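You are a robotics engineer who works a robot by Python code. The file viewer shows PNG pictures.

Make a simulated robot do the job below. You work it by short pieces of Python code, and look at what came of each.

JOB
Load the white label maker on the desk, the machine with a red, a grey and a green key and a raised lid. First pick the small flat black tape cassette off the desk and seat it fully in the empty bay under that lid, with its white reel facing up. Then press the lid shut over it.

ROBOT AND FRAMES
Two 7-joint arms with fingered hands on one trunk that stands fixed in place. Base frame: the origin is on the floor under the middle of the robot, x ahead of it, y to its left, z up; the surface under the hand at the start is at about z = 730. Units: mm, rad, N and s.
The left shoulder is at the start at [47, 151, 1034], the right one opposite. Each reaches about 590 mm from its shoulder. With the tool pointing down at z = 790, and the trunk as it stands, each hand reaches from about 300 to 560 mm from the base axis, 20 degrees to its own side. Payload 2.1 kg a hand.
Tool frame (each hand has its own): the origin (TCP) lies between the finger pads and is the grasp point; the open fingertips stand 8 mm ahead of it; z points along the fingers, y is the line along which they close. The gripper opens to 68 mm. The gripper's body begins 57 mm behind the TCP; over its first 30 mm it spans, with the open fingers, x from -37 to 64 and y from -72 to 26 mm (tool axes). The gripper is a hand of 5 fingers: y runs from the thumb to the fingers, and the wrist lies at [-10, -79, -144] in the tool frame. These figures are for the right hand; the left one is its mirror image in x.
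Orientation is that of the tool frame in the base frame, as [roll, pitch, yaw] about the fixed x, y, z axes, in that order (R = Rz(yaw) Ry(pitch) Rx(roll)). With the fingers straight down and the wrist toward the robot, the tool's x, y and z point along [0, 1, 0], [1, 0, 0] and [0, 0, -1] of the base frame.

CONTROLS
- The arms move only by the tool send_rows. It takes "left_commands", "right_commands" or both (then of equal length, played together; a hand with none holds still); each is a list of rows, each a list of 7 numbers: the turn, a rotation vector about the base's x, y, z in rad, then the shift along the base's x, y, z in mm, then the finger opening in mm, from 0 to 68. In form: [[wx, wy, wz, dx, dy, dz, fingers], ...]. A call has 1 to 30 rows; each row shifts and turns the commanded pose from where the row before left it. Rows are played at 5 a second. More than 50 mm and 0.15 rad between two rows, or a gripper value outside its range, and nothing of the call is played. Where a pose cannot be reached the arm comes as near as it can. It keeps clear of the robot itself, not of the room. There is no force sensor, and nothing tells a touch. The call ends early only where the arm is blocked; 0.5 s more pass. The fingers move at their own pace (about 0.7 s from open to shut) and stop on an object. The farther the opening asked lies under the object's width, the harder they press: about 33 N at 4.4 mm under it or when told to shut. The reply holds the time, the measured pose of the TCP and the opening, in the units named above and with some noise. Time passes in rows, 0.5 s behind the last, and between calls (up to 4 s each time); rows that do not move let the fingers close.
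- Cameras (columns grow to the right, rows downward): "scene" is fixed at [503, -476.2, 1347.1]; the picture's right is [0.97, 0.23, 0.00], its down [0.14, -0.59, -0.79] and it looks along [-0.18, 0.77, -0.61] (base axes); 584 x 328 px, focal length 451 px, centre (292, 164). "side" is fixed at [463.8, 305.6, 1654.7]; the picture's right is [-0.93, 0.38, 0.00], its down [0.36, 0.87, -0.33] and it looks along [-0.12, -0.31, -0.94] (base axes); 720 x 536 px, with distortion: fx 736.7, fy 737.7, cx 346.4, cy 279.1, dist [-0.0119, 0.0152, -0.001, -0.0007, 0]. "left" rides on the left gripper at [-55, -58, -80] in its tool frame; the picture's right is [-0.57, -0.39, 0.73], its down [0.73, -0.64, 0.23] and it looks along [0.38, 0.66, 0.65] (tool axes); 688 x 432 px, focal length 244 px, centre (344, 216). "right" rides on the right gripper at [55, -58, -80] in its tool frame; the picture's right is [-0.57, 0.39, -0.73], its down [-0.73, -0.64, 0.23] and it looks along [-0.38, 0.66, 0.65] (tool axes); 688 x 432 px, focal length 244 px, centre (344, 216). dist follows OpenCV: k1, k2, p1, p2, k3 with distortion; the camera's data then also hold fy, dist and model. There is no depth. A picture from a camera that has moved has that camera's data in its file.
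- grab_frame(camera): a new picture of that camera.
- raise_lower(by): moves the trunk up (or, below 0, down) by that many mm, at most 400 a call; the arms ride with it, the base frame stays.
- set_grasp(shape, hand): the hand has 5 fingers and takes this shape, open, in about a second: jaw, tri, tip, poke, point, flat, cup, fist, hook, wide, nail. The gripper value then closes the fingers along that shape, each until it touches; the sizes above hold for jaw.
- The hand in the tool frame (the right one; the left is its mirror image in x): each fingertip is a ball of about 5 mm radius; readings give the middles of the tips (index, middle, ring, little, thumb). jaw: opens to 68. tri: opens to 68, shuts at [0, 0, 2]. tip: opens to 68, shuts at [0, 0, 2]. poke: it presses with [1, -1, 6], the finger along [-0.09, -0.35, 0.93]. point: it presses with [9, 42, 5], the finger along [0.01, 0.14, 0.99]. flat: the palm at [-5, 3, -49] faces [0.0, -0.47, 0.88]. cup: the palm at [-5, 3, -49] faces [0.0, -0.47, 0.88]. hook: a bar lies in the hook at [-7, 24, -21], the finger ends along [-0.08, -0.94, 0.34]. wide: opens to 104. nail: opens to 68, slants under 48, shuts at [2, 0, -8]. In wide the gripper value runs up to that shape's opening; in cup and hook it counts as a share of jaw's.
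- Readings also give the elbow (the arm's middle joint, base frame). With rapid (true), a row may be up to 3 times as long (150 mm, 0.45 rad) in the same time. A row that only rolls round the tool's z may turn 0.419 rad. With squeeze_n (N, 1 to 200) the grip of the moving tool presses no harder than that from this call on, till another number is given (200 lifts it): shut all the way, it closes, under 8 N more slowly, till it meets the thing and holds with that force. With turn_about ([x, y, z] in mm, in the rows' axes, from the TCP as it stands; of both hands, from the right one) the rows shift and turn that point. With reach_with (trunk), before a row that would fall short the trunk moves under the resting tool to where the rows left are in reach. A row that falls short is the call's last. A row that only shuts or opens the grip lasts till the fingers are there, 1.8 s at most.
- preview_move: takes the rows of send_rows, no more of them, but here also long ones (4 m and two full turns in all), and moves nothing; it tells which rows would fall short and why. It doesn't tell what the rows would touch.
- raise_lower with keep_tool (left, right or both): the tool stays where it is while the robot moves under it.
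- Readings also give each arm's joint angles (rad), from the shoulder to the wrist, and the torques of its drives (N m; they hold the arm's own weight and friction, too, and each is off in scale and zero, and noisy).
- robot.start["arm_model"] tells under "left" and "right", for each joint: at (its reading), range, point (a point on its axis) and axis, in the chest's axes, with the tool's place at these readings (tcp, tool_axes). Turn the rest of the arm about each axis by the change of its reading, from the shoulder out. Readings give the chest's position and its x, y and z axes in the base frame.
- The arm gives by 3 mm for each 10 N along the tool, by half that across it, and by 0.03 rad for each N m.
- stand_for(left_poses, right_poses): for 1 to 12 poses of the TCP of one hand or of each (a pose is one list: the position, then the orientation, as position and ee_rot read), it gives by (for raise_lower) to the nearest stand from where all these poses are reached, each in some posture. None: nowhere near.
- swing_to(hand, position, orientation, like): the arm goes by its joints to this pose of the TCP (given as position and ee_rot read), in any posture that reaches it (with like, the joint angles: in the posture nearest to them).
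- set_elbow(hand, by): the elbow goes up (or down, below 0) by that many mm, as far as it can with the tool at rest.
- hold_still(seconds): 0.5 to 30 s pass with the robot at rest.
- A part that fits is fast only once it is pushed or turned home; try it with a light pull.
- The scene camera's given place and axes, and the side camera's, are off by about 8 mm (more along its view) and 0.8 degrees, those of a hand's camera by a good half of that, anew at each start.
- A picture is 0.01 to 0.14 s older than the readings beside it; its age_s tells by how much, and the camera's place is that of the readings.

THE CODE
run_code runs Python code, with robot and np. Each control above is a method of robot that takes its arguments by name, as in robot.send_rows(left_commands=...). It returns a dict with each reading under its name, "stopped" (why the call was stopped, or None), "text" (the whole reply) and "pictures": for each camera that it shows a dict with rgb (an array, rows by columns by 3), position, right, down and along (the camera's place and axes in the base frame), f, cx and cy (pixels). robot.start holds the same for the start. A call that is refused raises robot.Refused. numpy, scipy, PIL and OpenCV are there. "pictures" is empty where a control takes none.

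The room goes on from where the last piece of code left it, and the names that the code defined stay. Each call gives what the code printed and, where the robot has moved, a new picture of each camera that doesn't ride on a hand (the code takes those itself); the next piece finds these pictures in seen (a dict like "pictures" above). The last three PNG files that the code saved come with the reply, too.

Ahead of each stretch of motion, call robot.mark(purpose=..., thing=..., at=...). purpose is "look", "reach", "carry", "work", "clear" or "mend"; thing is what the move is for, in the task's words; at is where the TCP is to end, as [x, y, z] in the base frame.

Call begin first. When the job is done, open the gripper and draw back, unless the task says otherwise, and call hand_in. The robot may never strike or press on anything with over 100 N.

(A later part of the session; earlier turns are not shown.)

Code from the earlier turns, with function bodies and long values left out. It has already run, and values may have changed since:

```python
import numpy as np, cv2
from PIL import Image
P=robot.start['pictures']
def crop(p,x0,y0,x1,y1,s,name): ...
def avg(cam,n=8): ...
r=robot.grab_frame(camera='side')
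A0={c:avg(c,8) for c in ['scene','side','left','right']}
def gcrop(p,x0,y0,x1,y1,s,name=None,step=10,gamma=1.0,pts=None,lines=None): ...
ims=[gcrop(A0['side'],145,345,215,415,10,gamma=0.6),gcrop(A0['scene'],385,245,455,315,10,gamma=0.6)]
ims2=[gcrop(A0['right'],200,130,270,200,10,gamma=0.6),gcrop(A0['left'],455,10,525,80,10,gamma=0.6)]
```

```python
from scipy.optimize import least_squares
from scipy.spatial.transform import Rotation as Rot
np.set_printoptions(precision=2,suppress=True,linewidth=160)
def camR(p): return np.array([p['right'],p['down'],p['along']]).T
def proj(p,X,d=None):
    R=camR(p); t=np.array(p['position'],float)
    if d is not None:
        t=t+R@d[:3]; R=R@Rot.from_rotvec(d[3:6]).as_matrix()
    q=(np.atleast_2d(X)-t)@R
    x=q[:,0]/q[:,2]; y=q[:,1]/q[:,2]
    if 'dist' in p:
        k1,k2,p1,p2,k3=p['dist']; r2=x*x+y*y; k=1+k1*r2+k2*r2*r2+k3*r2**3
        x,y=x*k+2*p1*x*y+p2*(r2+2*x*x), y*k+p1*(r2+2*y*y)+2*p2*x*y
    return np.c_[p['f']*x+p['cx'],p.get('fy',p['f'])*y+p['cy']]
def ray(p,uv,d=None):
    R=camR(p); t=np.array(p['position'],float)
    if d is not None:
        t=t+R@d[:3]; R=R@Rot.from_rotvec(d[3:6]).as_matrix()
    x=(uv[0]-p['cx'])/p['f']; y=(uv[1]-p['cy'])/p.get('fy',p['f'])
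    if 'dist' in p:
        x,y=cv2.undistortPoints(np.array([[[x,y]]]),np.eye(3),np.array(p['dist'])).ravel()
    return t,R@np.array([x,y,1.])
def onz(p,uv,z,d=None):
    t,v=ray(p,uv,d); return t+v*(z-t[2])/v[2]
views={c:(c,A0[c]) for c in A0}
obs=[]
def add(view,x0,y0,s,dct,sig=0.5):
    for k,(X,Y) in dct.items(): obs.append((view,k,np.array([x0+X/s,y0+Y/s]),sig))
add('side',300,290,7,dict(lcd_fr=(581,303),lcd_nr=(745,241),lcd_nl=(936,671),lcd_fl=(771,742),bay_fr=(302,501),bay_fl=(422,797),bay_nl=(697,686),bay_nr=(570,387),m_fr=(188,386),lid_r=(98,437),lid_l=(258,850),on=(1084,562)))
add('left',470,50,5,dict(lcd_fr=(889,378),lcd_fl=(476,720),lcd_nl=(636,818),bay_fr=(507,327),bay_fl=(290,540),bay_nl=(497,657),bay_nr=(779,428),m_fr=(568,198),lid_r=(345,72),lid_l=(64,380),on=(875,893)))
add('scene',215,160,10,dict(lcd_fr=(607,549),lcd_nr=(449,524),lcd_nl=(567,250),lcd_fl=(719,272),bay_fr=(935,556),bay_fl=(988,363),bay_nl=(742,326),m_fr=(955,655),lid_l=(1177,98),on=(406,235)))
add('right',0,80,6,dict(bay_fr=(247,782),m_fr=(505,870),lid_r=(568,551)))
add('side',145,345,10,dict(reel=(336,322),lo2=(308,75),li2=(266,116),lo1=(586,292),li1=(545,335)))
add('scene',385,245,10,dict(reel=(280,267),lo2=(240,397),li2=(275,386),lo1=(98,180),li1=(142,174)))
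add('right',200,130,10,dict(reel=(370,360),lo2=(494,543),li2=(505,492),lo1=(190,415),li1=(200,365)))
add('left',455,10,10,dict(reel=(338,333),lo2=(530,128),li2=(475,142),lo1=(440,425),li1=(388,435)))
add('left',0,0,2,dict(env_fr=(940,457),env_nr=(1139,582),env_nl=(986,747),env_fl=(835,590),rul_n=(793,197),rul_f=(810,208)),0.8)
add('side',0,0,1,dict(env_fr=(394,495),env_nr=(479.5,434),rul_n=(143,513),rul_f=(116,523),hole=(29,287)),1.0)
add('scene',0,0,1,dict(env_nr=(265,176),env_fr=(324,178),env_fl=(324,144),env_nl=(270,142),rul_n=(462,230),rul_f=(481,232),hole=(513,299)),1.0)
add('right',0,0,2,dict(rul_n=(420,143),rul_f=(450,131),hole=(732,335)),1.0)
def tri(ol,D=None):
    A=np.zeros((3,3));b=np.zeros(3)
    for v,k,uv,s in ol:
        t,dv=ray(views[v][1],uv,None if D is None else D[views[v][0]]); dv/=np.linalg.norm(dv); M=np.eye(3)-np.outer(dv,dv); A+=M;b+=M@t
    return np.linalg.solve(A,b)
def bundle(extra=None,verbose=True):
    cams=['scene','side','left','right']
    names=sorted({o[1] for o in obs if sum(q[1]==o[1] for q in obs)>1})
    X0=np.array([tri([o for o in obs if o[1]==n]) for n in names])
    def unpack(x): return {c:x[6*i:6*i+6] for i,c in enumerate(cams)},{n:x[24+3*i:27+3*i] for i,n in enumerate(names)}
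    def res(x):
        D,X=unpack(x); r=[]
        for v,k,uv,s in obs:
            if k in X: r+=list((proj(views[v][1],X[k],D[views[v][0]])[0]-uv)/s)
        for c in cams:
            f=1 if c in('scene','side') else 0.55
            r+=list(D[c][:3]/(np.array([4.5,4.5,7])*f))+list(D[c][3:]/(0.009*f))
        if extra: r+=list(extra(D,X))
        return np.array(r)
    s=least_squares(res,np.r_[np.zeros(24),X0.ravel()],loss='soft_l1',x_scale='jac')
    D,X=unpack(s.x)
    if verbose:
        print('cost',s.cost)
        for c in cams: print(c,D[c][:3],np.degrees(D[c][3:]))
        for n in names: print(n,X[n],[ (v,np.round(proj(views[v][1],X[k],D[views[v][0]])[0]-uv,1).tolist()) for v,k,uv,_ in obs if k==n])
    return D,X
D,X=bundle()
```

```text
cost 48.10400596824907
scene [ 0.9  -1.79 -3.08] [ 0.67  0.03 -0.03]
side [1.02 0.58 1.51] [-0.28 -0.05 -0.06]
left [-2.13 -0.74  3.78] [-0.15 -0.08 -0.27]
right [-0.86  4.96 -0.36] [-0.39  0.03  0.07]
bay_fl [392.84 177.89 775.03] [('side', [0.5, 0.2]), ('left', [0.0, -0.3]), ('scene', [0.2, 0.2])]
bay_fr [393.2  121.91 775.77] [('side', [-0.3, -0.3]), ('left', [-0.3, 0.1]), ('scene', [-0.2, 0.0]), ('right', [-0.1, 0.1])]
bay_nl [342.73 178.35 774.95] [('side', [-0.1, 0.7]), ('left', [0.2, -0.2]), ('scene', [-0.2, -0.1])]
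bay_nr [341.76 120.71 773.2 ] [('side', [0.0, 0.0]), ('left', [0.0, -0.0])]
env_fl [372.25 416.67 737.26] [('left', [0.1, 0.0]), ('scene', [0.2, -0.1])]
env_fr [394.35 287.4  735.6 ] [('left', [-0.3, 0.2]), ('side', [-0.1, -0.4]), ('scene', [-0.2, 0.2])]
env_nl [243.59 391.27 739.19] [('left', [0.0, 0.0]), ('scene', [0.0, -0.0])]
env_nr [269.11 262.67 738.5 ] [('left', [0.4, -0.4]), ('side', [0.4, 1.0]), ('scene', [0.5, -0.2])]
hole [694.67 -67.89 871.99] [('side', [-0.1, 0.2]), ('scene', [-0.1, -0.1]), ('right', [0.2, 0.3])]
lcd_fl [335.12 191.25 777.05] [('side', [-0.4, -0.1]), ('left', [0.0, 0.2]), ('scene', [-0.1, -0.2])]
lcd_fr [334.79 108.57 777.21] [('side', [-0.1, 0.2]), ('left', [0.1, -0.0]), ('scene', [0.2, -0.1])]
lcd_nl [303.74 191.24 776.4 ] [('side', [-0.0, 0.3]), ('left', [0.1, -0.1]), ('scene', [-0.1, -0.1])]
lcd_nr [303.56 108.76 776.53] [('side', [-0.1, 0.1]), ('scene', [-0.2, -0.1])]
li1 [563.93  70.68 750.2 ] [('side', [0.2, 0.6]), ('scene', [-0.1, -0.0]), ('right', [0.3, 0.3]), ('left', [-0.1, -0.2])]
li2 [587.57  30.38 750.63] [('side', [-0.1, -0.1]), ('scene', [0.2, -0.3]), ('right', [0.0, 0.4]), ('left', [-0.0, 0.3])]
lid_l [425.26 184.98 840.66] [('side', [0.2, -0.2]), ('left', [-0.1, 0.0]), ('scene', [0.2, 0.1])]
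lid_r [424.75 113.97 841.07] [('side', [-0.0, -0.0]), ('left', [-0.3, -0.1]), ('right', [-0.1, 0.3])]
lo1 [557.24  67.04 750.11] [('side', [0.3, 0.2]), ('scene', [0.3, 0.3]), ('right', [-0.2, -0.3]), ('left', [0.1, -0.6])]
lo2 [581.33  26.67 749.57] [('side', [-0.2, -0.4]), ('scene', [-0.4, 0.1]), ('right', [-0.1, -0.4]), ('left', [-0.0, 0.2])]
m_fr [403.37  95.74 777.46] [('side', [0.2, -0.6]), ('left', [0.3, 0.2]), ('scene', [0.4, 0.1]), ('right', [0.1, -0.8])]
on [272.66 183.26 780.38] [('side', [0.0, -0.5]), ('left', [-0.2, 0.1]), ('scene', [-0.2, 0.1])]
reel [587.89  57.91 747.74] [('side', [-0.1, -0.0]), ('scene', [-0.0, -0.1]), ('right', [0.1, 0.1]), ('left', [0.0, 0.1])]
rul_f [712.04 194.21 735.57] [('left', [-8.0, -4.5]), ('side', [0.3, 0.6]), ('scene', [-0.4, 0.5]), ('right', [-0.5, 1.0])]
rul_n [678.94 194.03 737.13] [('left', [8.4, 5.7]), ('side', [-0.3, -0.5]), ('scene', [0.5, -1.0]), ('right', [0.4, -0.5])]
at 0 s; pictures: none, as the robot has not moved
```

```python
obs=[(v,({'rul_n':'rul_f','rul_f':'rul_n'}.get(k,k) if v=='left' else k),uv,s) for v,k,uv,s in obs]
# cassette corners: t = top, b = bottom ; 1 = LABEL end, 2 = 12mm end; n = label side, f = far side
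add('side',145,345,10,dict(tn2=(303,58),tn1=(606,298),tf1=(374,590),tf2=(56,333),bn1=(626,318),bf1=(396,603)),0.7)
add('scene',385,245,10,dict(tn1=(88,175),tn2=(238,408),tf2=(478,344),tf1=(318,119),bn1=(84,245),bn2=(228,465),bf2=(466,396)),0.7)
add('right',200,130,10,dict(tn1=(172,416),tn2=(508,555),tf2=(556,305),tf1=(232,153),bn1=(135,440),bn2=(462,572)),0.7)
add('left',455,10,10,dict(tn1=(448,432),tn2=(535,112),tf2=(225,235),tf1=(142,512),bf1=(180,571),bn1=(470,490)),0.7)
add('left',470,50,5,dict(bb_fr=(520,368)),0.7)
add('side',300,290,7,dict(bb_fr=(316,515),bb_nr=(560,418)),0.7)
add('scene',215,160,10,dict(bb_nl=(738,403),m_fr_b=(953,803),m_fr_m=(960,750)),0.7)
def extra(D,X):
    r=[]
    zs=np.array([X[k][2] for k in ['lcd_fl','lcd_fr','lcd_nl','lcd_nr']]); r+=list((zs-zs.mean())/0.3)
    zs=np.array([X[k][2] for k in ['lo1','lo2','li1','li2']]); r+=list((zs-zs.mean())/0.3)
    zs=np.array([X[k][2] for k in ['env_fl','env_fr','env_nl','env_nr']]); r+=list((zs-zs.mean())/1)
    return r
D,X=bundle(extra)
print(np.linalg.norm(X['tn1']-X['tn2']),np.linalg.norm(X['tf1']-X['tf2']),np.linalg.norm(X['tn1']-X['tf1']),np.linalg.norm(X['tn2']-X['tf2']))
for a,b in [('tn1','tn2'),('tf1','tf2'),('tf1','tn1'),('tf2','tn2'),('lo1','lo2'),('li1','li2'),('lcd_fl','lcd_fr'),('lcd_nl','lcd_nr')]:
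    d=X[a]-X[b]; print(a,b,np.degrees(np.arctan2(d[1],d[0])))
```

```text
cost 23.364481636302884
scene [ 0.52 -1.61 -3.04] [ 0.67  0.06 -0.13]
side [1.19 0.42 1.31] [-0.3  -0.07 -0.08]
left [-2.57 -0.89  3.94] [-0.19 -0.03 -0.26]
right [-1.02  4.92 -0.19] [-0.36  0.05  0.07]
bay_fl [393.02 178.01 774.79] [('side', [0.5, 0.2]), ('left', [0.0, -0.3]), ('scene', [0.2, 0.2])]
bay_fr [393.44 121.99 775.55] [('side', [-0.3, -0.3]), ('left', [-0.3, 0.1]), ('scene', [-0.2, 0.0]), ('right', [-0.1, 0.1])]
bay_nl [342.9  178.44 774.63] [('side', [-0.1, 0.7]), ('left', [0.2, -0.2]), ('scene', [-0.2, -0.1])]
bay_nr [341.94 120.72 772.85] [('side', [-0.0, -0.0]), ('left', [-0.0, 0.0])]
bb_fr [390.87 123.01 761.05] [('left', [0.1, -0.1]), ('side', [0.0, 0.2])]
bf1 [593.78  91.41 735.81] [('side', [-0.0, -0.0]), ('left', [-0.0, 0.0])]
bn1 [556.51  68.1  734.46] [('side', [-0.4, 0.4]), ('scene', [-0.2, -0.6]), ('right', [0.2, 0.7]), ('left', [0.2, 0.1])]
bn2 [582.63  25.01 734.8 ] [('scene', [-0.0, 0.0]), ('right', [0.0, -0.0])]
env_fl [372.36 417.12 736.81] [('left', [0.1, 0.0]), ('scene', [0.3, -0.1])]
env_fr [394.33 287.46 736.55] [('left', [-0.5, 0.0]), ('side', [0.0, -0.6]), ('scene', [-0.3, -0.2])]
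env_nl [243.52 392.54 736.89] [('left', [-0.0, 0.1]), ('scene', [0.1, 0.4])]
env_nr [269.15 262.98 736.93] [('left', [0.4, -0.3]), ('side', [0.4, 1.3]), ('scene', [0.5, 0.1])]
hole [694.95 -67.65 872.09] [('side', [-0.1, 0.2]), ('scene', [-0.1, -0.0]), ('right', [0.2, 0.2])]
lcd_fl [335.29 191.34 776.54] [('side', [-0.4, -0.1]), ('left', [0.0, 0.3]), ('scene', [-0.1, -0.1])]
lcd_fr [335.   108.49 776.56] [('side', [-0.1, 0.2]), ('left', [0.1, 0.1]), ('scene', [0.1, 0.1])]
lcd_nl [303.85 191.34 776.49] [('side', [0.0, 0.2]), ('left', [0.1, -0.2]), ('scene', [-0.1, -0.3])]
lcd_nr [303.81 108.78 776.5 ] [('side', [-0.2, 0.0]), ('scene', [-0.2, -0.2])]
li1 [564.22  70.84 749.99] [('side', [0.3, 0.5]), ('scene', [-0.1, 0.1]), ('right', [0.2, 0.3]), ('left', [-0.2, -0.2])]
li2 [588.    30.48 750.05] [('side', [-0.1, -0.1]), ('scene', [0.2, 0.0]), ('right', [-0.1, 0.5]), ('left', [-0.1, 0.4])]
lid_l [425.44 185.13 840.55] [('side', [0.2, -0.2]), ('left', [-0.1, 0.0]), ('scene', [0.3, 0.1])]
lid_r [424.98 114.07 840.92] [('side', [-0.0, -0.0]), ('left', [-0.3, -0.1]), ('right', [-0.1, 0.3])]
lo1 [557.52  67.18 749.98] [('side', [0.4, 0.1]), ('scene', [0.2, 0.4]), ('right', [-0.2, -0.3]), ('left', [0.0, -0.7])]
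lo2 [581.48  26.89 749.91] [('side', [-0.2, -0.5]), ('scene', [-0.4, -0.1]), ('right', [-0.0, -0.5]), ('left', [-0.2, -0.0])]
m_fr [403.59  95.8  777.24] [('side', [0.3, -0.7]), ('left', [0.2, 0.2]), ('scene', [0.4, 0.2]), ('right', [0.0, -0.7])]
on [272.76 183.3  779.94] [('side', [0.0, -0.5]), ('left', [-0.2, 0.1]), ('scene', [-0.2, 0.1])]
reel [588.19  58.08 747.61] [('side', [-0.0, -0.0]), ('scene', [-0.1, -0.0]), ('right', [0.1, 0.1]), ('left', [-0.1, 0.1])]
rul_f [711.96 194.02 738.08] [('left', [-0.1, 0.1]), ('side', [-0.2, 0.1]), ('scene', [-0.3, -0.2]), ('right', [0.2, 0.3])]
rul_n [679.38 194.35 735.64] [('left', [0.1, 0.5]), ('side', [-0.1, -0.4]), ('scene', [0.4, -0.3]), ('right', [0.1, -0.1])]
tf1 [593.79  91.99 749.89] [('side', [-0.1, -0.2]), ('scene', [0.1, -0.4]), ('right', [0.5, 0.1]), ('left', [0.2, 1.0])]
tf2 [620.76  47.87 749.5 ] [('side', [0.1, 0.7]), ('scene', [0.3, -0.1]), ('right', [-0.1, 0.1]), ('left', [0.6, -0.5])]
tn1 [555.53  68.32 749.56] [('side', [0.2, -0.1]), ('scene', [0.1, 0.4]), ('right', [-0.1, -0.2]), ('left', [-0.2, -0.2])]
tn2 [581.79  24.67 749.79] [('side', [-0.4, -0.3]), ('scene', [-0.1, -0.0]), ('right', [-0.3, -0.7]), ('left', [0.4, 0.1])]
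50.94503103284705 51.72019691926103 44.98944850162576 45.35320602181441
tn1 tn2 121.03378597796187
tf1 tf2 121.44040403392258
tf1 tn1 31.75113036448668
tf2 tn2 30.768873106127984
lo1 lo2 120.74120176215756
li1 li2 120.49440506611852
lcd_fl lcd_fr 89.79597594806759
lcd_nl lcd_nr 89.97063836399403
at 0 s; pictures: none, as the robot has not moved
```

```python
pi=np.pi
def pose(p,yawdeg): return list(p)+[-pi,0,np.radians(yawdeg)]
for kw in [dict(right_poses=[pose([588,58,747],121)]),
           dict(right_poses=[pose([588,58,747],121),pose([367,150,780],90),pose([367,150,870],90),pose([450,150,830],90)]),
           dict(left_poses=[pose([588,58,747],121),pose([367,150,780],90),pose([367,150,870],90),pose([450,150,830],90)]),
           dict(left_poses=[pose([588,58,747],31),pose([367,150,780],0),pose([367,150,870],0)]),
           dict(right_poses=[pose([588,58,747],211),pose([367,150,780],180),pose([367,150,870],180)])]:
    r=robot.stand_for(**kw); print(r['text'])
r=robot.preview_move(right_commands=[[0,0,np.radians(31),173,59,-215,60],[0,0,0,0,0,-53,60]]); print(r['text'])
```

```text
by: None
by: None
by: None
by: None
by: None
right hand would fall short: row 1, 2 (row 1: the arm is stretched; short by 116.0 mm and 0.209 rad; no clear posture reaches the last pose from here; with reach_with the robot looks for a place from which the rows are in reach)
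right fingertips at the last pose, as now bent (base frame): [[617.0, 80.0, 747.0], [624.0, 71.0, 746.0], [629.0, 62.0, 749.0], [633.0, 52.0, 761.0], [553.0, 37.0, 748.0]]
at 0 s; pictures: scene, side
```

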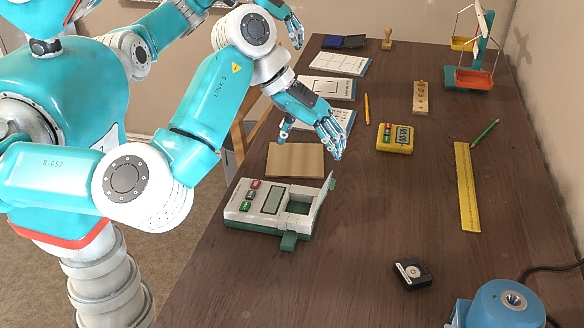

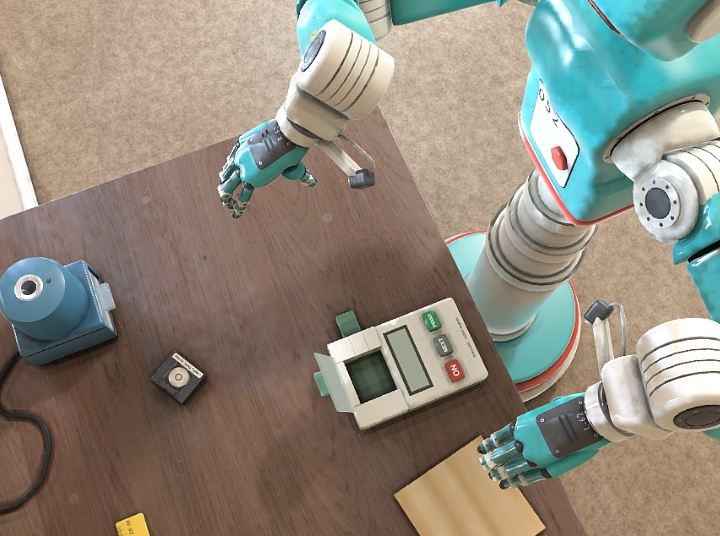

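```python
import time
def Rtool(yawy,lean=0,side=0):
    # yawy: azimuth of tool y (deg); lean: fingers swing toward +y tool (about tool x); side: turn about tool y
    R=Rot.from_euler('xyz',[-pi,0,np.radians(yawy+90)])
    return R*Rot.from_rotvec([0,np.radians(side),0])*Rot.from_rotvec([-np.radians(lean),0,0])
def P6(p,R): return [float(a) for a in p]+[float(a) for a in R.as_euler('xyz')]
print(Rtool(0,20).as_matrix(),Rtool(0,0,20).as_matrix())
t=time.time()
for hand in ['right','left']:
  for yy,le,si in [(31,0,0),(31,10,0),(31,20,0),(31,30,0),(-59,0,0),(-59,0,20),(-59,0,-20),(-59,0,35),(-59,0,-35),(121,0,30),(121,0,-30),(0,0,0),(0,20,0)]:
    r=robot.stand_for(**{hand+'_poses':[P6([588,58,747],Rtool(yy,le,si))]}); print(hand,yy,le,si,r['text'])
print(time.time()-t)
```

```text
[[ 0.    0.94  0.34]
 [ 1.   -0.   -0.  ]
 [-0.    0.34 -0.94]] [[ 0.    1.   -0.  ]
 [ 0.94 -0.    0.34]
 [ 0.34 -0.   -0.94]]
right 31 0 0 by: None
right 31 10 0 by: None
right 31 20 0 by: None
right 31 30 0 by: None
right -59 0 0 by: None
right -59 0 20 by: None
right -59 0 -20 by: None
right -59 0 35 by: None
right -59 0 -35 by: None
right 121 0 30 by: None
right 121 0 -30 by: None
right 0 0 0 by: None
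right 0 20 0 by: None
left 31 0 0 by: None
left 31 10 0 by: None
left 31 20 0 by: None
left 31 30 0 by: None
left -59 0 0 by: None
left -59 0 20 by: None
left -59 0 -20 by: None
left -59 0 35 by: None
left -59 0 -35 by: None
left 121 0 30 by: None
left 121 0 -30 by: None
left 0 0 0 by: None
left 0 20 0 by: -200.0
1.6964695453643799
at 0 s; pictures: scene, side
```

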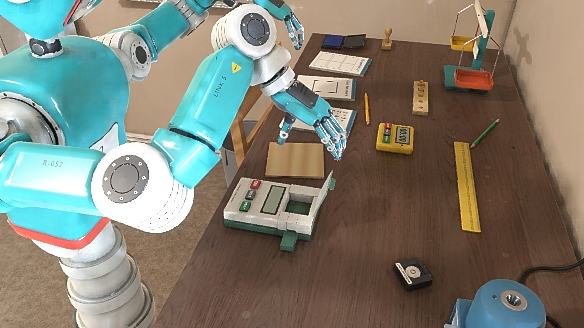

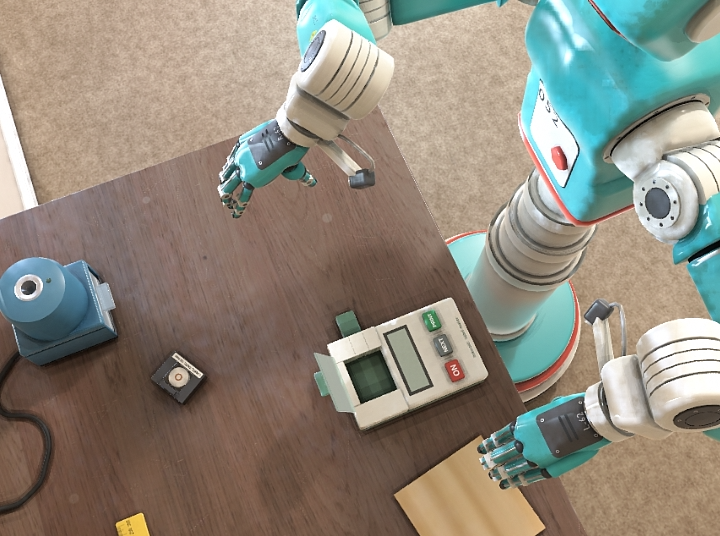

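```python
def sf(hand,poses):
    r=robot.stand_for(**{hand+'_poses':poses}); return r.get('by')
print(robot.stand_for(left_poses=[P6([588,58,747],Rtool(0,20))]).keys())
for hand,y in [('left',151),('left',58),('right',58)]:
  for z in [747,800]:
    print(hand,y,z,[(x,sf(hand,[P6([x,y,z],Rtool(0))])) for x in range(460,640,15)])
for hand in ['left','right']:
  for yy in [31,-59,121,211]:
    print(hand,yy)
    for le in [-40,-20,0,10,20,30,40,50,60]:
        print('  lean',le,[sf(hand,[P6([588,58,747],Rtool(yy,le,si))]) for si in [-60,-45,-30,-15,0,15,30,45,60]])
```

```text
dict_keys(['stopped', 'text', 'by', 'pictures'])
left 151 747 [(460, -100.0), (475, -100.0), (490, -200.0), (505, -200.0), (520, -200.0), (535, -200.0), (550, -200.0), (565, None), (580, None), (595, None), (610, None), (625, None)]
left 151 800 [(460, -100.0), (475, -100.0), (490, -100.0), (505, -100.0), (520, -100.0), (535, -100.0), (550, None), (565, None), (580, None), (595, None), (610, None), (625, None)]
left 58 747 [(460, -100.0), (475, -100.0), (490, -100.0), (505, -200.0), (520, -200.0), (535, -200.0), (550, None), (565, None), (580, None), (595, None), (610, None), (625, None)]
left 58 800 [(460, -100.0), (475, -100.0), (490, -100.0), (505, -100.0), (520, -100.0), (535, -200.0), (550, None), (565, None), (580, None), (595, None), (610, None), (625, None)]
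right 58 747 [(460, -200.0), (475, -200.0), (490, -200.0), (505, None), (520, None), (535, None), (550, None), (565, None), (580, None), (595, None), (610, None), (625, None)]
right 58 800 [(460, -100.0), (475, -100.0), (490, None), (505, None), (520, None), (535, None), (550, None), (565, None), (580, None), (595, None), (610, None), (625, None)]
left 31
  lean -40 [None, None, None, None, None, None, None, None, None]
  lean -20 [None, None, None, None, None, None, None, None, None]
  lean 0 [-200.0, -200.0, None, None, None, None, None, None, None]
  lean 10 [-200.0, -200.0, -200.0, None, None, None, None, None, None]
  lean 20 [-200.0, -200.0, -200.0, None, None, None, None, None, None]
  lean 30 [-200.0, None, None, None, None, None, None, None, None]
  lean 40 [None, None, None, None, None, None, None, None, None]
  lean 50 [None, None, None, None, None, None, None, None, None]
  lean 60 [None, None, None, None, None, None, None, None, None]
left -59
  lean -40 [None, None, None, None, None, None, None, None, None]
  lean -20 [None, None, None, None, None, None, None, None, None]
  lean 0 [None, None, None, None, None, None, None, -200.0, -200.0]
  lean 10 [None, None, None, None, None, None, None, -200.0, -200.0]
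  lean 20 [None, None, None, None, None, None, None, -200.0, -200.0]
  lean 30 [None, None, None, None, None, None, None, -200.0, -200.0]
  lean 40 [None, None, None, None, None, None, None, None, -200.0]
  lean 50 [None, None, None, None, None, None, None, None, None]
  lean 60 [None, None, None, None, None, None, None, None, None]
left 121
  lean -40 [None, None, None, None, None, None, None, None, None]
  lean -20 [None, None, None, None, None, None, None, None, None]
  lean 0 [None, None, None, None, None, None, None, None, None]
  lean 10 [None, None, None, None, None, None, None, None, None]
  lean 20 [None, None, None, None, None, None, None, None, None]
  lean 30 [None, None, None, None, None, None, None, None, None]
  lean 40 [None, None, None, None, None, None, None, None, None]
  lean 50 [None, None, None, None, None, None, None, None, None]
  lean 60 [None, None, None, None, None, None, None, None, None]
left 211
  lean -40 [None, None, None, None, None, None, None, None, None]
  lean -20 [None, None, None, None, None, None, None, None, None]
  lean 0 [None, None, None, None, None, None, None, None, None]
  lean 10 [None, None, None, None, None, None, None, None, None]
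  lean 20 [None, None, None, None, None, None, None, None, None]
  lean 30 [None, None, None, None, None, None, None, None, None]
  lean 40 [None, None, None, None, None, None, None, None, None]
  lean 50 [None, None, None, None, None, None, None, None, None]
  lean 60 [None, None, None, None, None, None, None, None, None]
right 31
  lean -40 [None, None, None, None, None, None, None, None, None]
  lean -20 [None, None, None, None, None, None, None, None, None]
  lean 0 [None, None, None, None, None, None, None, None, None]
  lean 10 [None, None, None, None, None, None, None, None, None]
  lean 20 [None, None, None, None, None, None, None, None, None]
  lean 30 [None, None, None, None, None, None, None, None, None]
  lean 40 [-200.0, -200.0, -200.0, -200.0, None, None, None, None, None]
  lean 50 [-200.0, -200.0, -200.0, -200.0, -200.0, -200.0, None, None, None]
  lean 60 [-200.0, -200.0, -200.0, -200.0, -200.0, -200.0, -200.0, -200.0, -200.0]
right -59
  lean -40 [None, None, None, None, None, None, None, None, None]
  lean -20 [None, None, None, None, None, None, None, None, None]
  lean 0 [None, None, None, None, None, None, None, None, None]
  lean 10 [None, None, None, None, None, None, None, None, None]
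  lean 20 [None, None, None, None, None, None, None, None, None]
  lean 30 [None, None, None, None, None, None, None, None, None]
  lean 40 [None, None, None, None, None, None, None, None, None]
  lean 50 [None, None, None, None, None, None, None, None, None]
  lean 60 [None, None, None, None, None, None, None, None, None]
right 121
  lean -40 [None, None, None, None, None, None, None, None, None]
  lean -20 [None, None, None, None, None, None, None, None, None]
  lean 0 [None, None, None, None, None, None, None, None, None]
  lean 10 [None, None, None, None, None, None, None, None, None]
  lean 20 [None, None, None, None, None, None, None, None, None]
  lean 30 [None, None, None, None, None, None, None, None, None]
  lean 40 [None, None, None, None, None, None, None, None, None]
  lean 50 [None, None, None, None, None, None, None, None, None]
  lean 60 [None, None, None, None, None, None, None, None, None]
right 211
  lean -40 [None, None, None, None, None, None, None, None, None]
  lean -20 [None, None, None, None, None, None, None, None, None]
  lean 0 [None, None, None, None, None, None, None, None, None]
  lean 10 [None, None, None, None, None, None, None, None, None]
  lean 20 [None, None, None, None, None, None, None, None, None]
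  lean 30 [None, None, None, None, None, None, None, None, None]
  lean 40 [None, None, None, None, None, None, None, None, None]
  lean 50 [None, None, None, None, None, None, None, None, None]
  lean 60 [None, None, None, None, None, None, None, None, None]
at 0 s; pictures: scene, side
```

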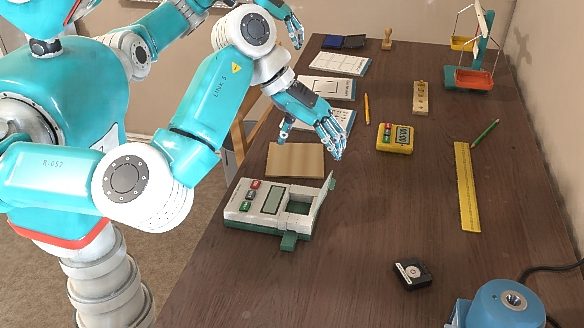

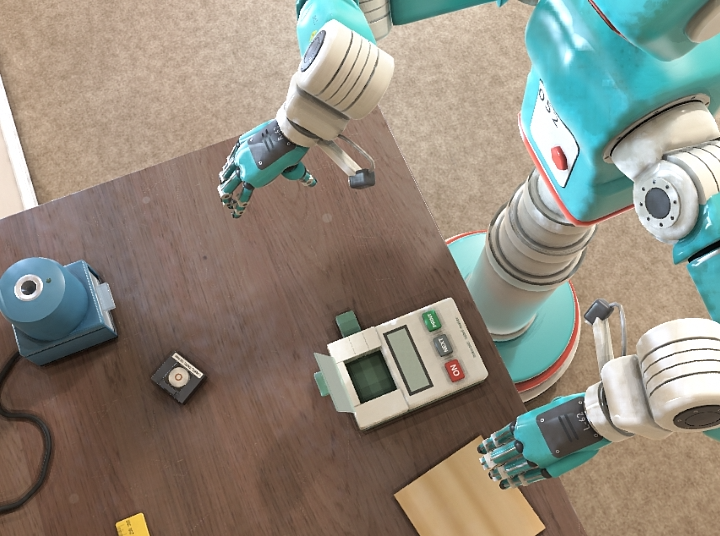

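```python
AM=robot.start['arm_model']
def fk(hand,q,full=False):
    m=AM[hand]; R=np.eye(3); t=np.zeros(3); pts=[]
    for i in range(7):
        a=np.array(m['axis'][i]);a=a/np.linalg.norm(a); p=np.array(m['point'][i])
        pts.append(R@p+t)
        Ri=Rot.from_rotvec(a*(q[i]-m['at'][i])).as_matrix()
        t=t+R@(p-Ri@p); R=R@Ri
    out=(R@np.array(m['tcp'])+t, R@np.array(m['tool_axes']).T)
    return out+(np.array(pts),) if full else out
m=AM['left']; q=np.array(m['at'])
T=np.array(m['tool_axes'])
for i in range(7): print(i,T@(np.array(m['point'][i])-m['tcp']),T@np.array(m['axis'][i]))
for q4 in [0.035,0.2,0.3,0.4,0.6,0.8,1.0,1.5,2.0,2.5]:
    qq=q.copy();qq[3]=q4; p,R,pts=fk('left',qq,True); print(q4,np.linalg.norm(pts[5]-pts[1]))
# boundary probing
def maxx(hand,y,z,R,by):
    lo,hi=350,700
    for _ in range(8):
        mid=(lo+hi)/2; b=sf(hand,[P6([mid,y,z],R)])
        if b is not None and b>=by: lo=mid
        else: hi=mid
    return lo
for z in [550,600,650,700,747,800,850,900]:
    print(z,[round(maxx('left',141,z,Rtool(0),by)) for by in [0,-100,-200,-300]])
```

```text
0 [-200.58 -242.72   -5.3 ] [-1. -0. -0.]
1 [-141.38 -242.71   -5.22] [ 0.    0.97 -0.26]
2 [ -75.89 -242.21   -3.45] [-1.   -0.01 -0.03]
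3 [  77.25 -222.06  -16.  ] [-0.03  0.66  0.75]
4 [  71.09 -170.36  -61.65] [ 0.45 -0.66  0.6 ]
5 [   9.94  -79.23 -143.88] [-0.89 -0.36  0.27]
6 [  9.9  -46.11 -99.95] [ 0.  -0.6 -0.8]
0.035 420.8175306628208
0.2 422.9651294180376
0.3 422.86873194197483
0.4 421.71703128921195
0.6 416.26193261439727
0.8 406.65460593177596
1.0 392.99155056124096
1.5 342.0882835396389
2.0 269.997069227577
2.5 181.29536049724314
550 [350, 384, 536, 536]
600 [350, 425, 550, 550]
650 [369, 453, 558, 558]
700 [410, 470, 559, 559]
747 [436, 480, 555, 555]
800 [455, 541, 544, 544]
850 [465, 537, 537, 537]
900 [528, 528, 528, 528]
at 0 s; pictures: scene, side
```

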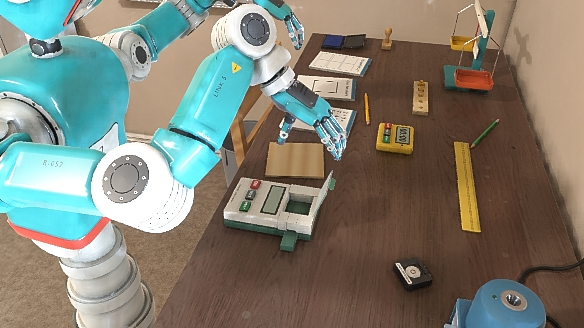

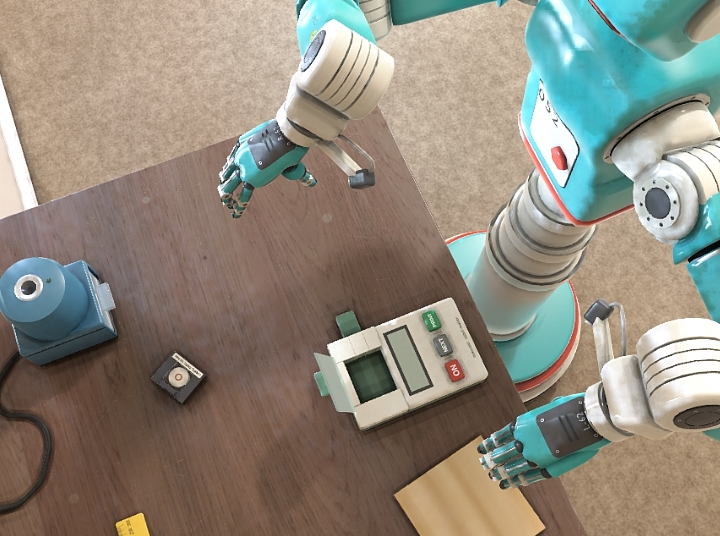

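```python
for uv in [(378,108),(448,243),(520,398),(583,535)]: print('edge side',onz(A0['side'],uv,735,D['side']))
for uv in [(155,327),(215,210),(245,158),(312,34)]: print('edge scene',onz(A0['scene'],uv,735,D['scene']))
for uv in [(17,353),(40,367),(118,335),(85,262)]: print('sharpener side',onz(A0['side'],uv,735,D['side']),onz(A0['side'],uv,790,D['side']))
for uv in [(289,189),(319,221)]: print('sharpener right',onz(A0['right'],uv,735,D['right']))
gcrop(A0['side'],440,0,720,400,3,'a.png',step=20)
gcrop(A0['scene'],0,0,320,328,4,'b.png',step=20)
```

```text
edge side [ 205.44 -209.79  735.  ]
edge side [199.19  16.91 735.  ]
edge side [202.47 240.28 735.  ]
edge side [205.64 413.98 735.  ]
edge scene [ 207.11 -133.14  735.  ]
edge scene [200.42 136.51 735.  ]
edge scene [203.43 319.37 735.  ]
edge scene [ 200.38 1122.39  735.  ]
sharpener side [771.65 -52.47 735.  ] [753.14 -31.   790.  ]
sharpener side [748.96 -23.73 735.  ] [731.81  -3.98 790.  ]
sharpener side [645.33 -26.91 735.  ] [634.39  -6.97 790.  ]
sharpener side [ 657.8  -139.79  735.  ] [ 646.11 -113.09  790.  ]
sharpener right [648.04 -27.26 735.  ]
sharpener right [ 654.09 -115.73  735.  ]
at 0 s; pictures: a.png, b.png
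```

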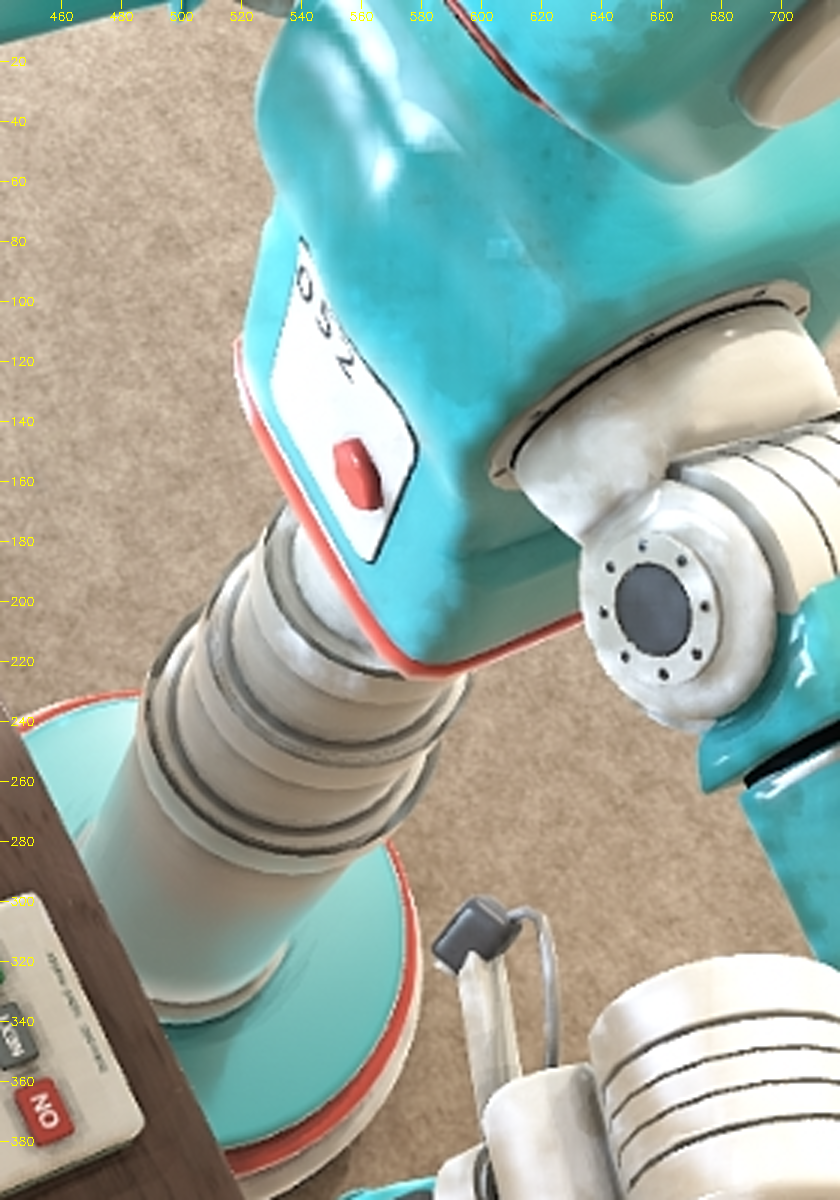

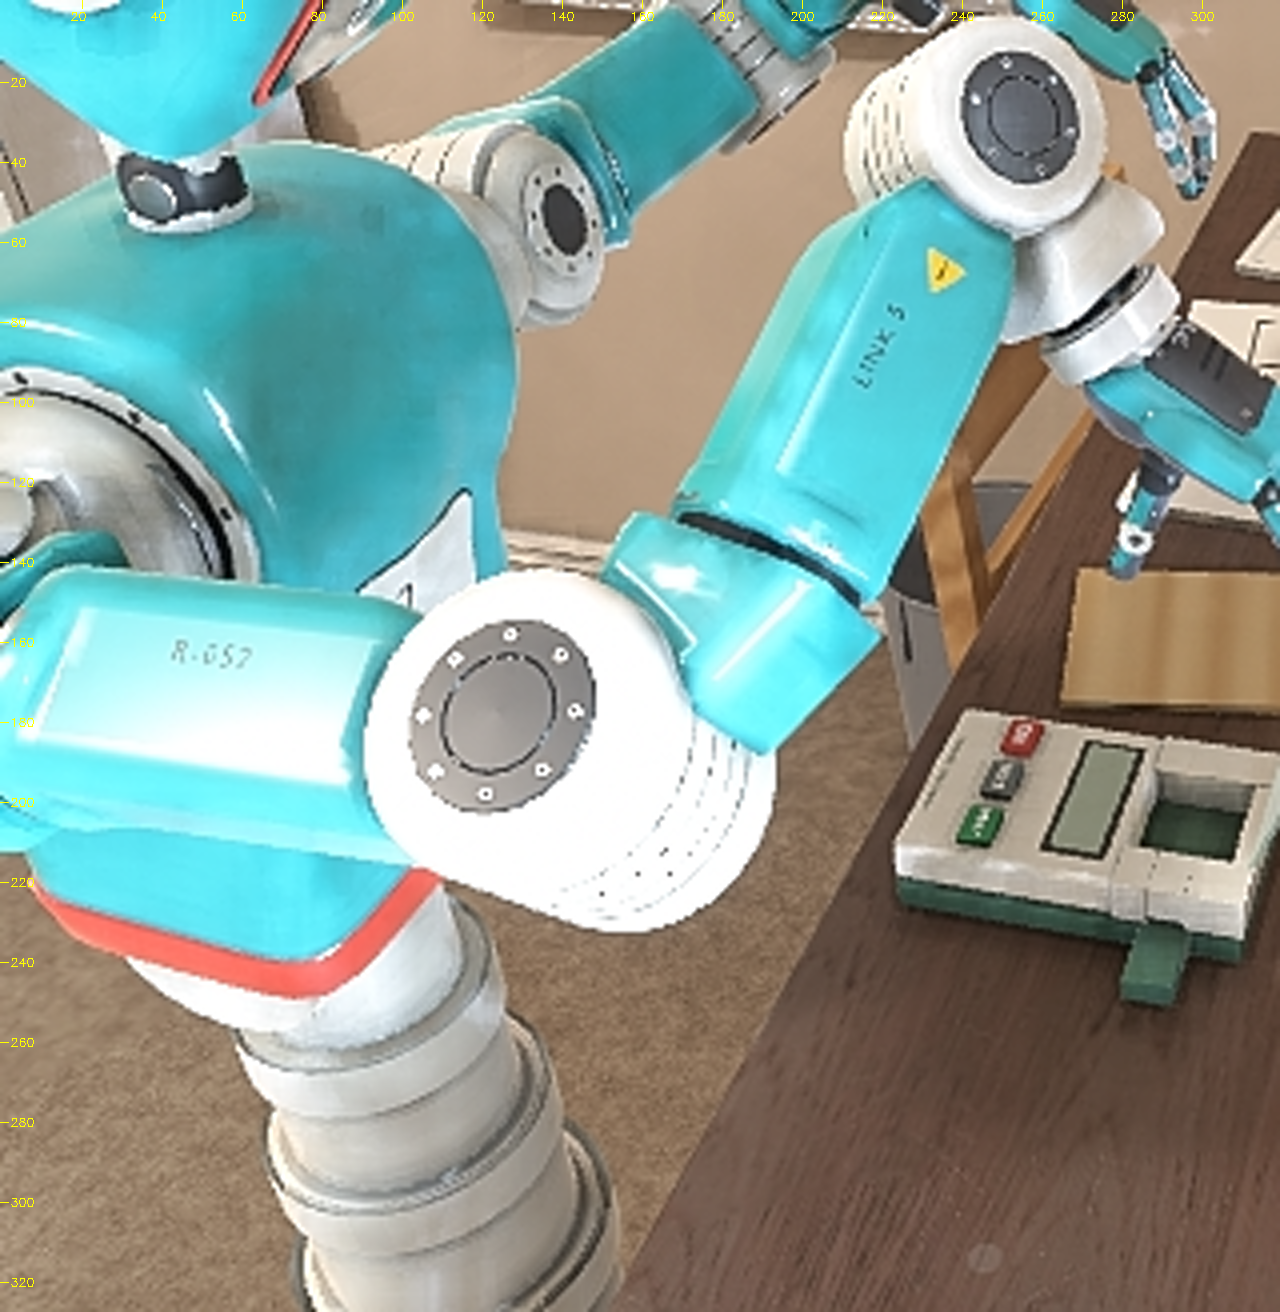

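```python
robot.mark(purpose='reach',thing='tape cassette',at=[550,35,760])
r=robot.set_grasp(shape='tri',hand='right'); print(r['right_fingertips'])
r=robot.raise_lower(by=-190); print(r['text'])
last=r
```

```text
[[6.3, 38.7, 2.1], [-5.8, 38.7, 2.9], [-16.1, -4.7, -35.4], [-24.1, -6.0, -35.8], [-0.1, -39.5, 1.7]]
clock: 3.9
left_position: [294.9, 294.5, 837.6]
left_ee_rot: [-3.139, 0.002, 1.569]
left_opening: 67.5
left_shape: jaw
left_fingertips: [[-3.9, 38.0, 2.3], [7.4, 39.2, 2.5], [18.6, 38.5, -0.5], [27.8, 36.9, -12.7], [0.3, -38.7, 1.2]]
left_joint angles: [0.618, 1.356, 0.588, 2.147, 1.552, -1.923, 0.48]
left_joint torques: [1.71, 3.74, 1.41, -0.08, -0.06, 0.16, 0.04]
left_elbow: [106.6, 366.5, 819.6]
right_position: [414.6, -1.8, 828.0]
right_ee_rot: [-3.138, 0.002, 1.57]
right_opening: 63.9
right_shape: tri
right_fingertips: [[6.3, 38.7, 2.1], [-5.8, 38.7, 2.9], [-15.1, -5.0, -36.1], [-23.8, -5.8, -39.9], [-0.1, -39.5, 1.7]]
right_joint angles: [1.81, 0.195, -0.937, 1.691, 0.897, -2.025, 1.115]
right_joint torques: [4.55, 0.32, 1.54, 0.25, -0.1, 0.15, -0.06]
right_elbow: [293.3, -173.5, 850.5]
trunk travel left (down, up): [-85.0, 819.0]
chest position: [60.3, 0.9, 846.7]
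chest axes: [[0.9653, -0.0005, -0.2613], [0.0, 1.0, -0.0017], [0.2613, 0.0017, 0.9653]]
at 4 s; pictures: scene, side
```

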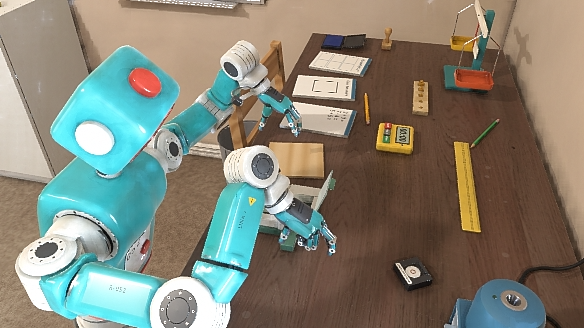

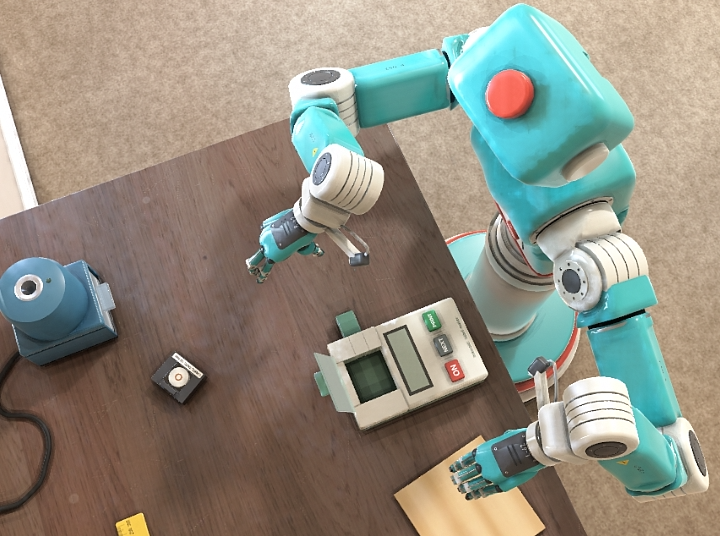

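```python
A1={c:avg(c,6) for c in ['left','right']}
for c in A1: print(c,A1[c]['position'],A1[c]['along'])
gcrop(A1['right'],0,0,688,432,2,'a.png',step=20)
gcrop(A1['left'],0,0,688,432,2,'b.png',step=20)
```

```text
left [236.3 238.5 919. ] [ 0.66  0.38 -0.65]
right [355.3  54.4 906.9] [ 0.66 -0.38 -0.65]
at 4 s; pictures: a.png, b.png
```

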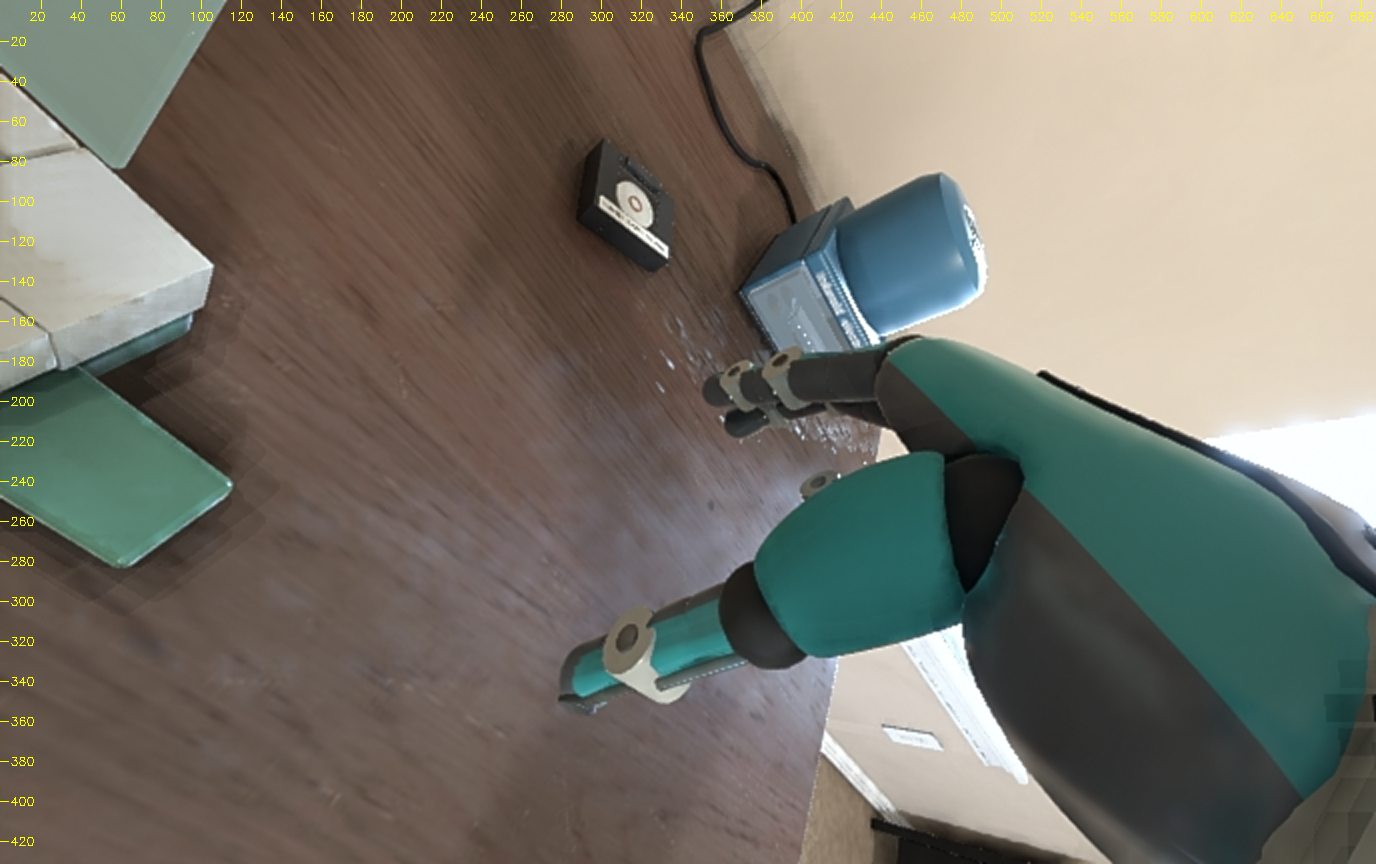

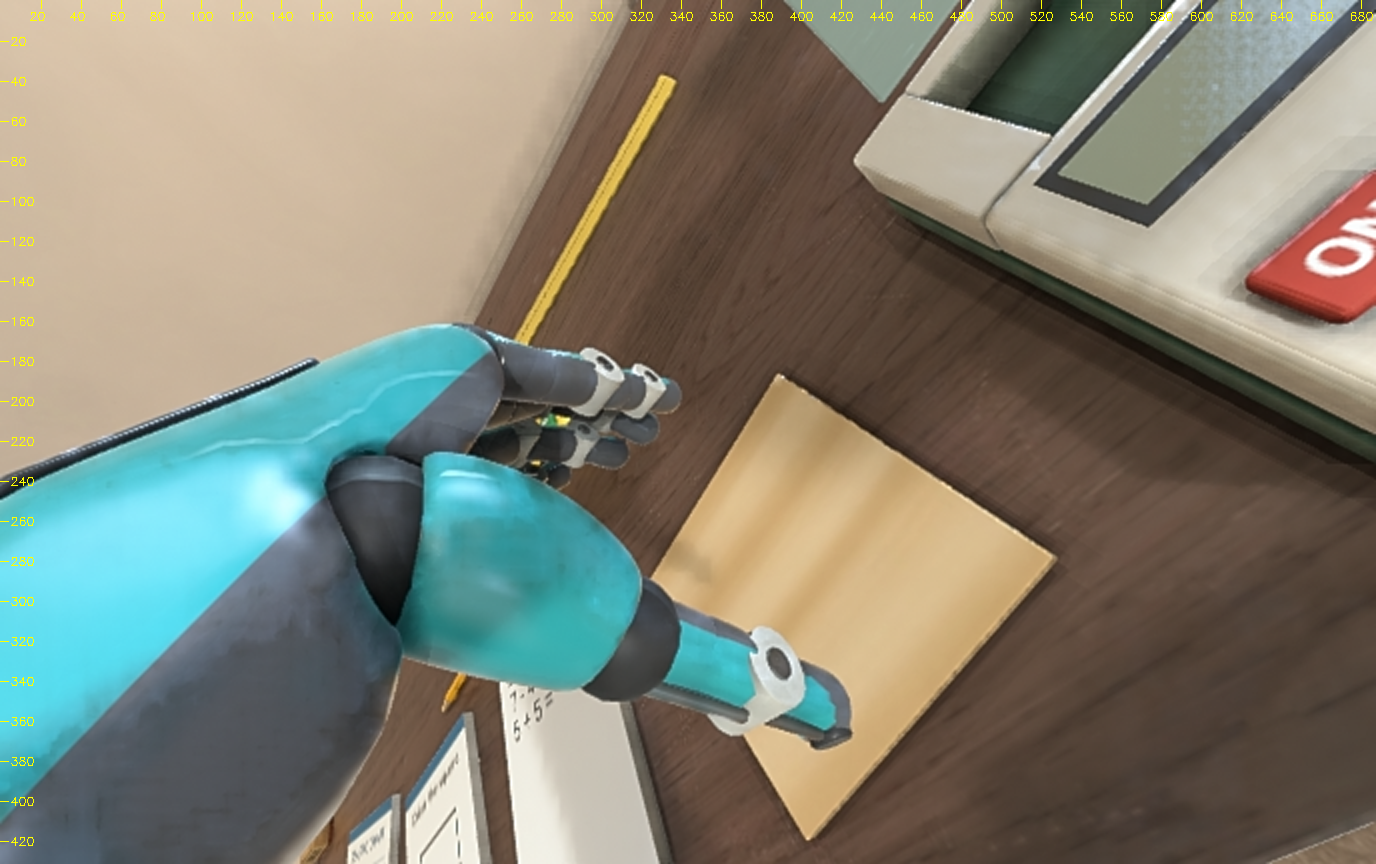

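```python
def avg(cam,n=8):
    fr=[robot.grab_frame(camera=cam)['pictures'][cam] for _ in range(n)]
    p=dict(fr[-1]); p['rgb']=np.mean([f['rgb'].astype(float) for f in fr],0).round().astype(np.uint8)
    p['allpos']=np.array([f['position'] for f in fr])
    p['position']=p['allpos'].mean(0)
    R=Rot.from_matrix([camR(f) for f in fr]).mean().as_matrix()
    p['right'],p['down'],p['along']=R.T
    return p
A1={c:avg(c,10) for c in ['left','right']}
print(A1['right']['allpos'])
tp=last['right_position'];Rt=Rot.from_euler('xyz',last['right_ee_rot'])
tips=Rt.apply(last['right_fingertips'])+tp
print(proj(A1['right'],tips))
a=gcrop(A1['right'],275,60,350,145,9,gamma=0.6)
b=gcrop(A1['right'],335,160,410,245,9,gamma=0.6,pts=proj(A1['right'],tips)-0.5)
Image.fromarray(np.hstack([a,b])).save('a.png')
gcrop(A1['left'],410,0,620,130,6,'b.png')
gcrop(A1['right'],260,290,360,370,9,'c.png',gamma=0.6,pts=proj(A1['right'],tips)-0.5)
```

```text
[[355.3  54.4 906.9]
 [355.3  54.4 906.9]
 [355.3  54.4 906.9]
 [355.3  54.4 906.9]
 [355.3  54.4 906.9]
 [355.3  54.4 906.9]
 [355.3  54.4 906.9]
 [355.3  54.4 906.9]
 [355.3  54.4 906.9]
 [355.3  54.4 906.9]]
[[356.78 202.34]
 [367.15 218.51]
 [425.42 289.27]
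 [445.   305.21]
 [289.79 348.77]]
at 4 s; pictures: a.png, b.png, c.png
```

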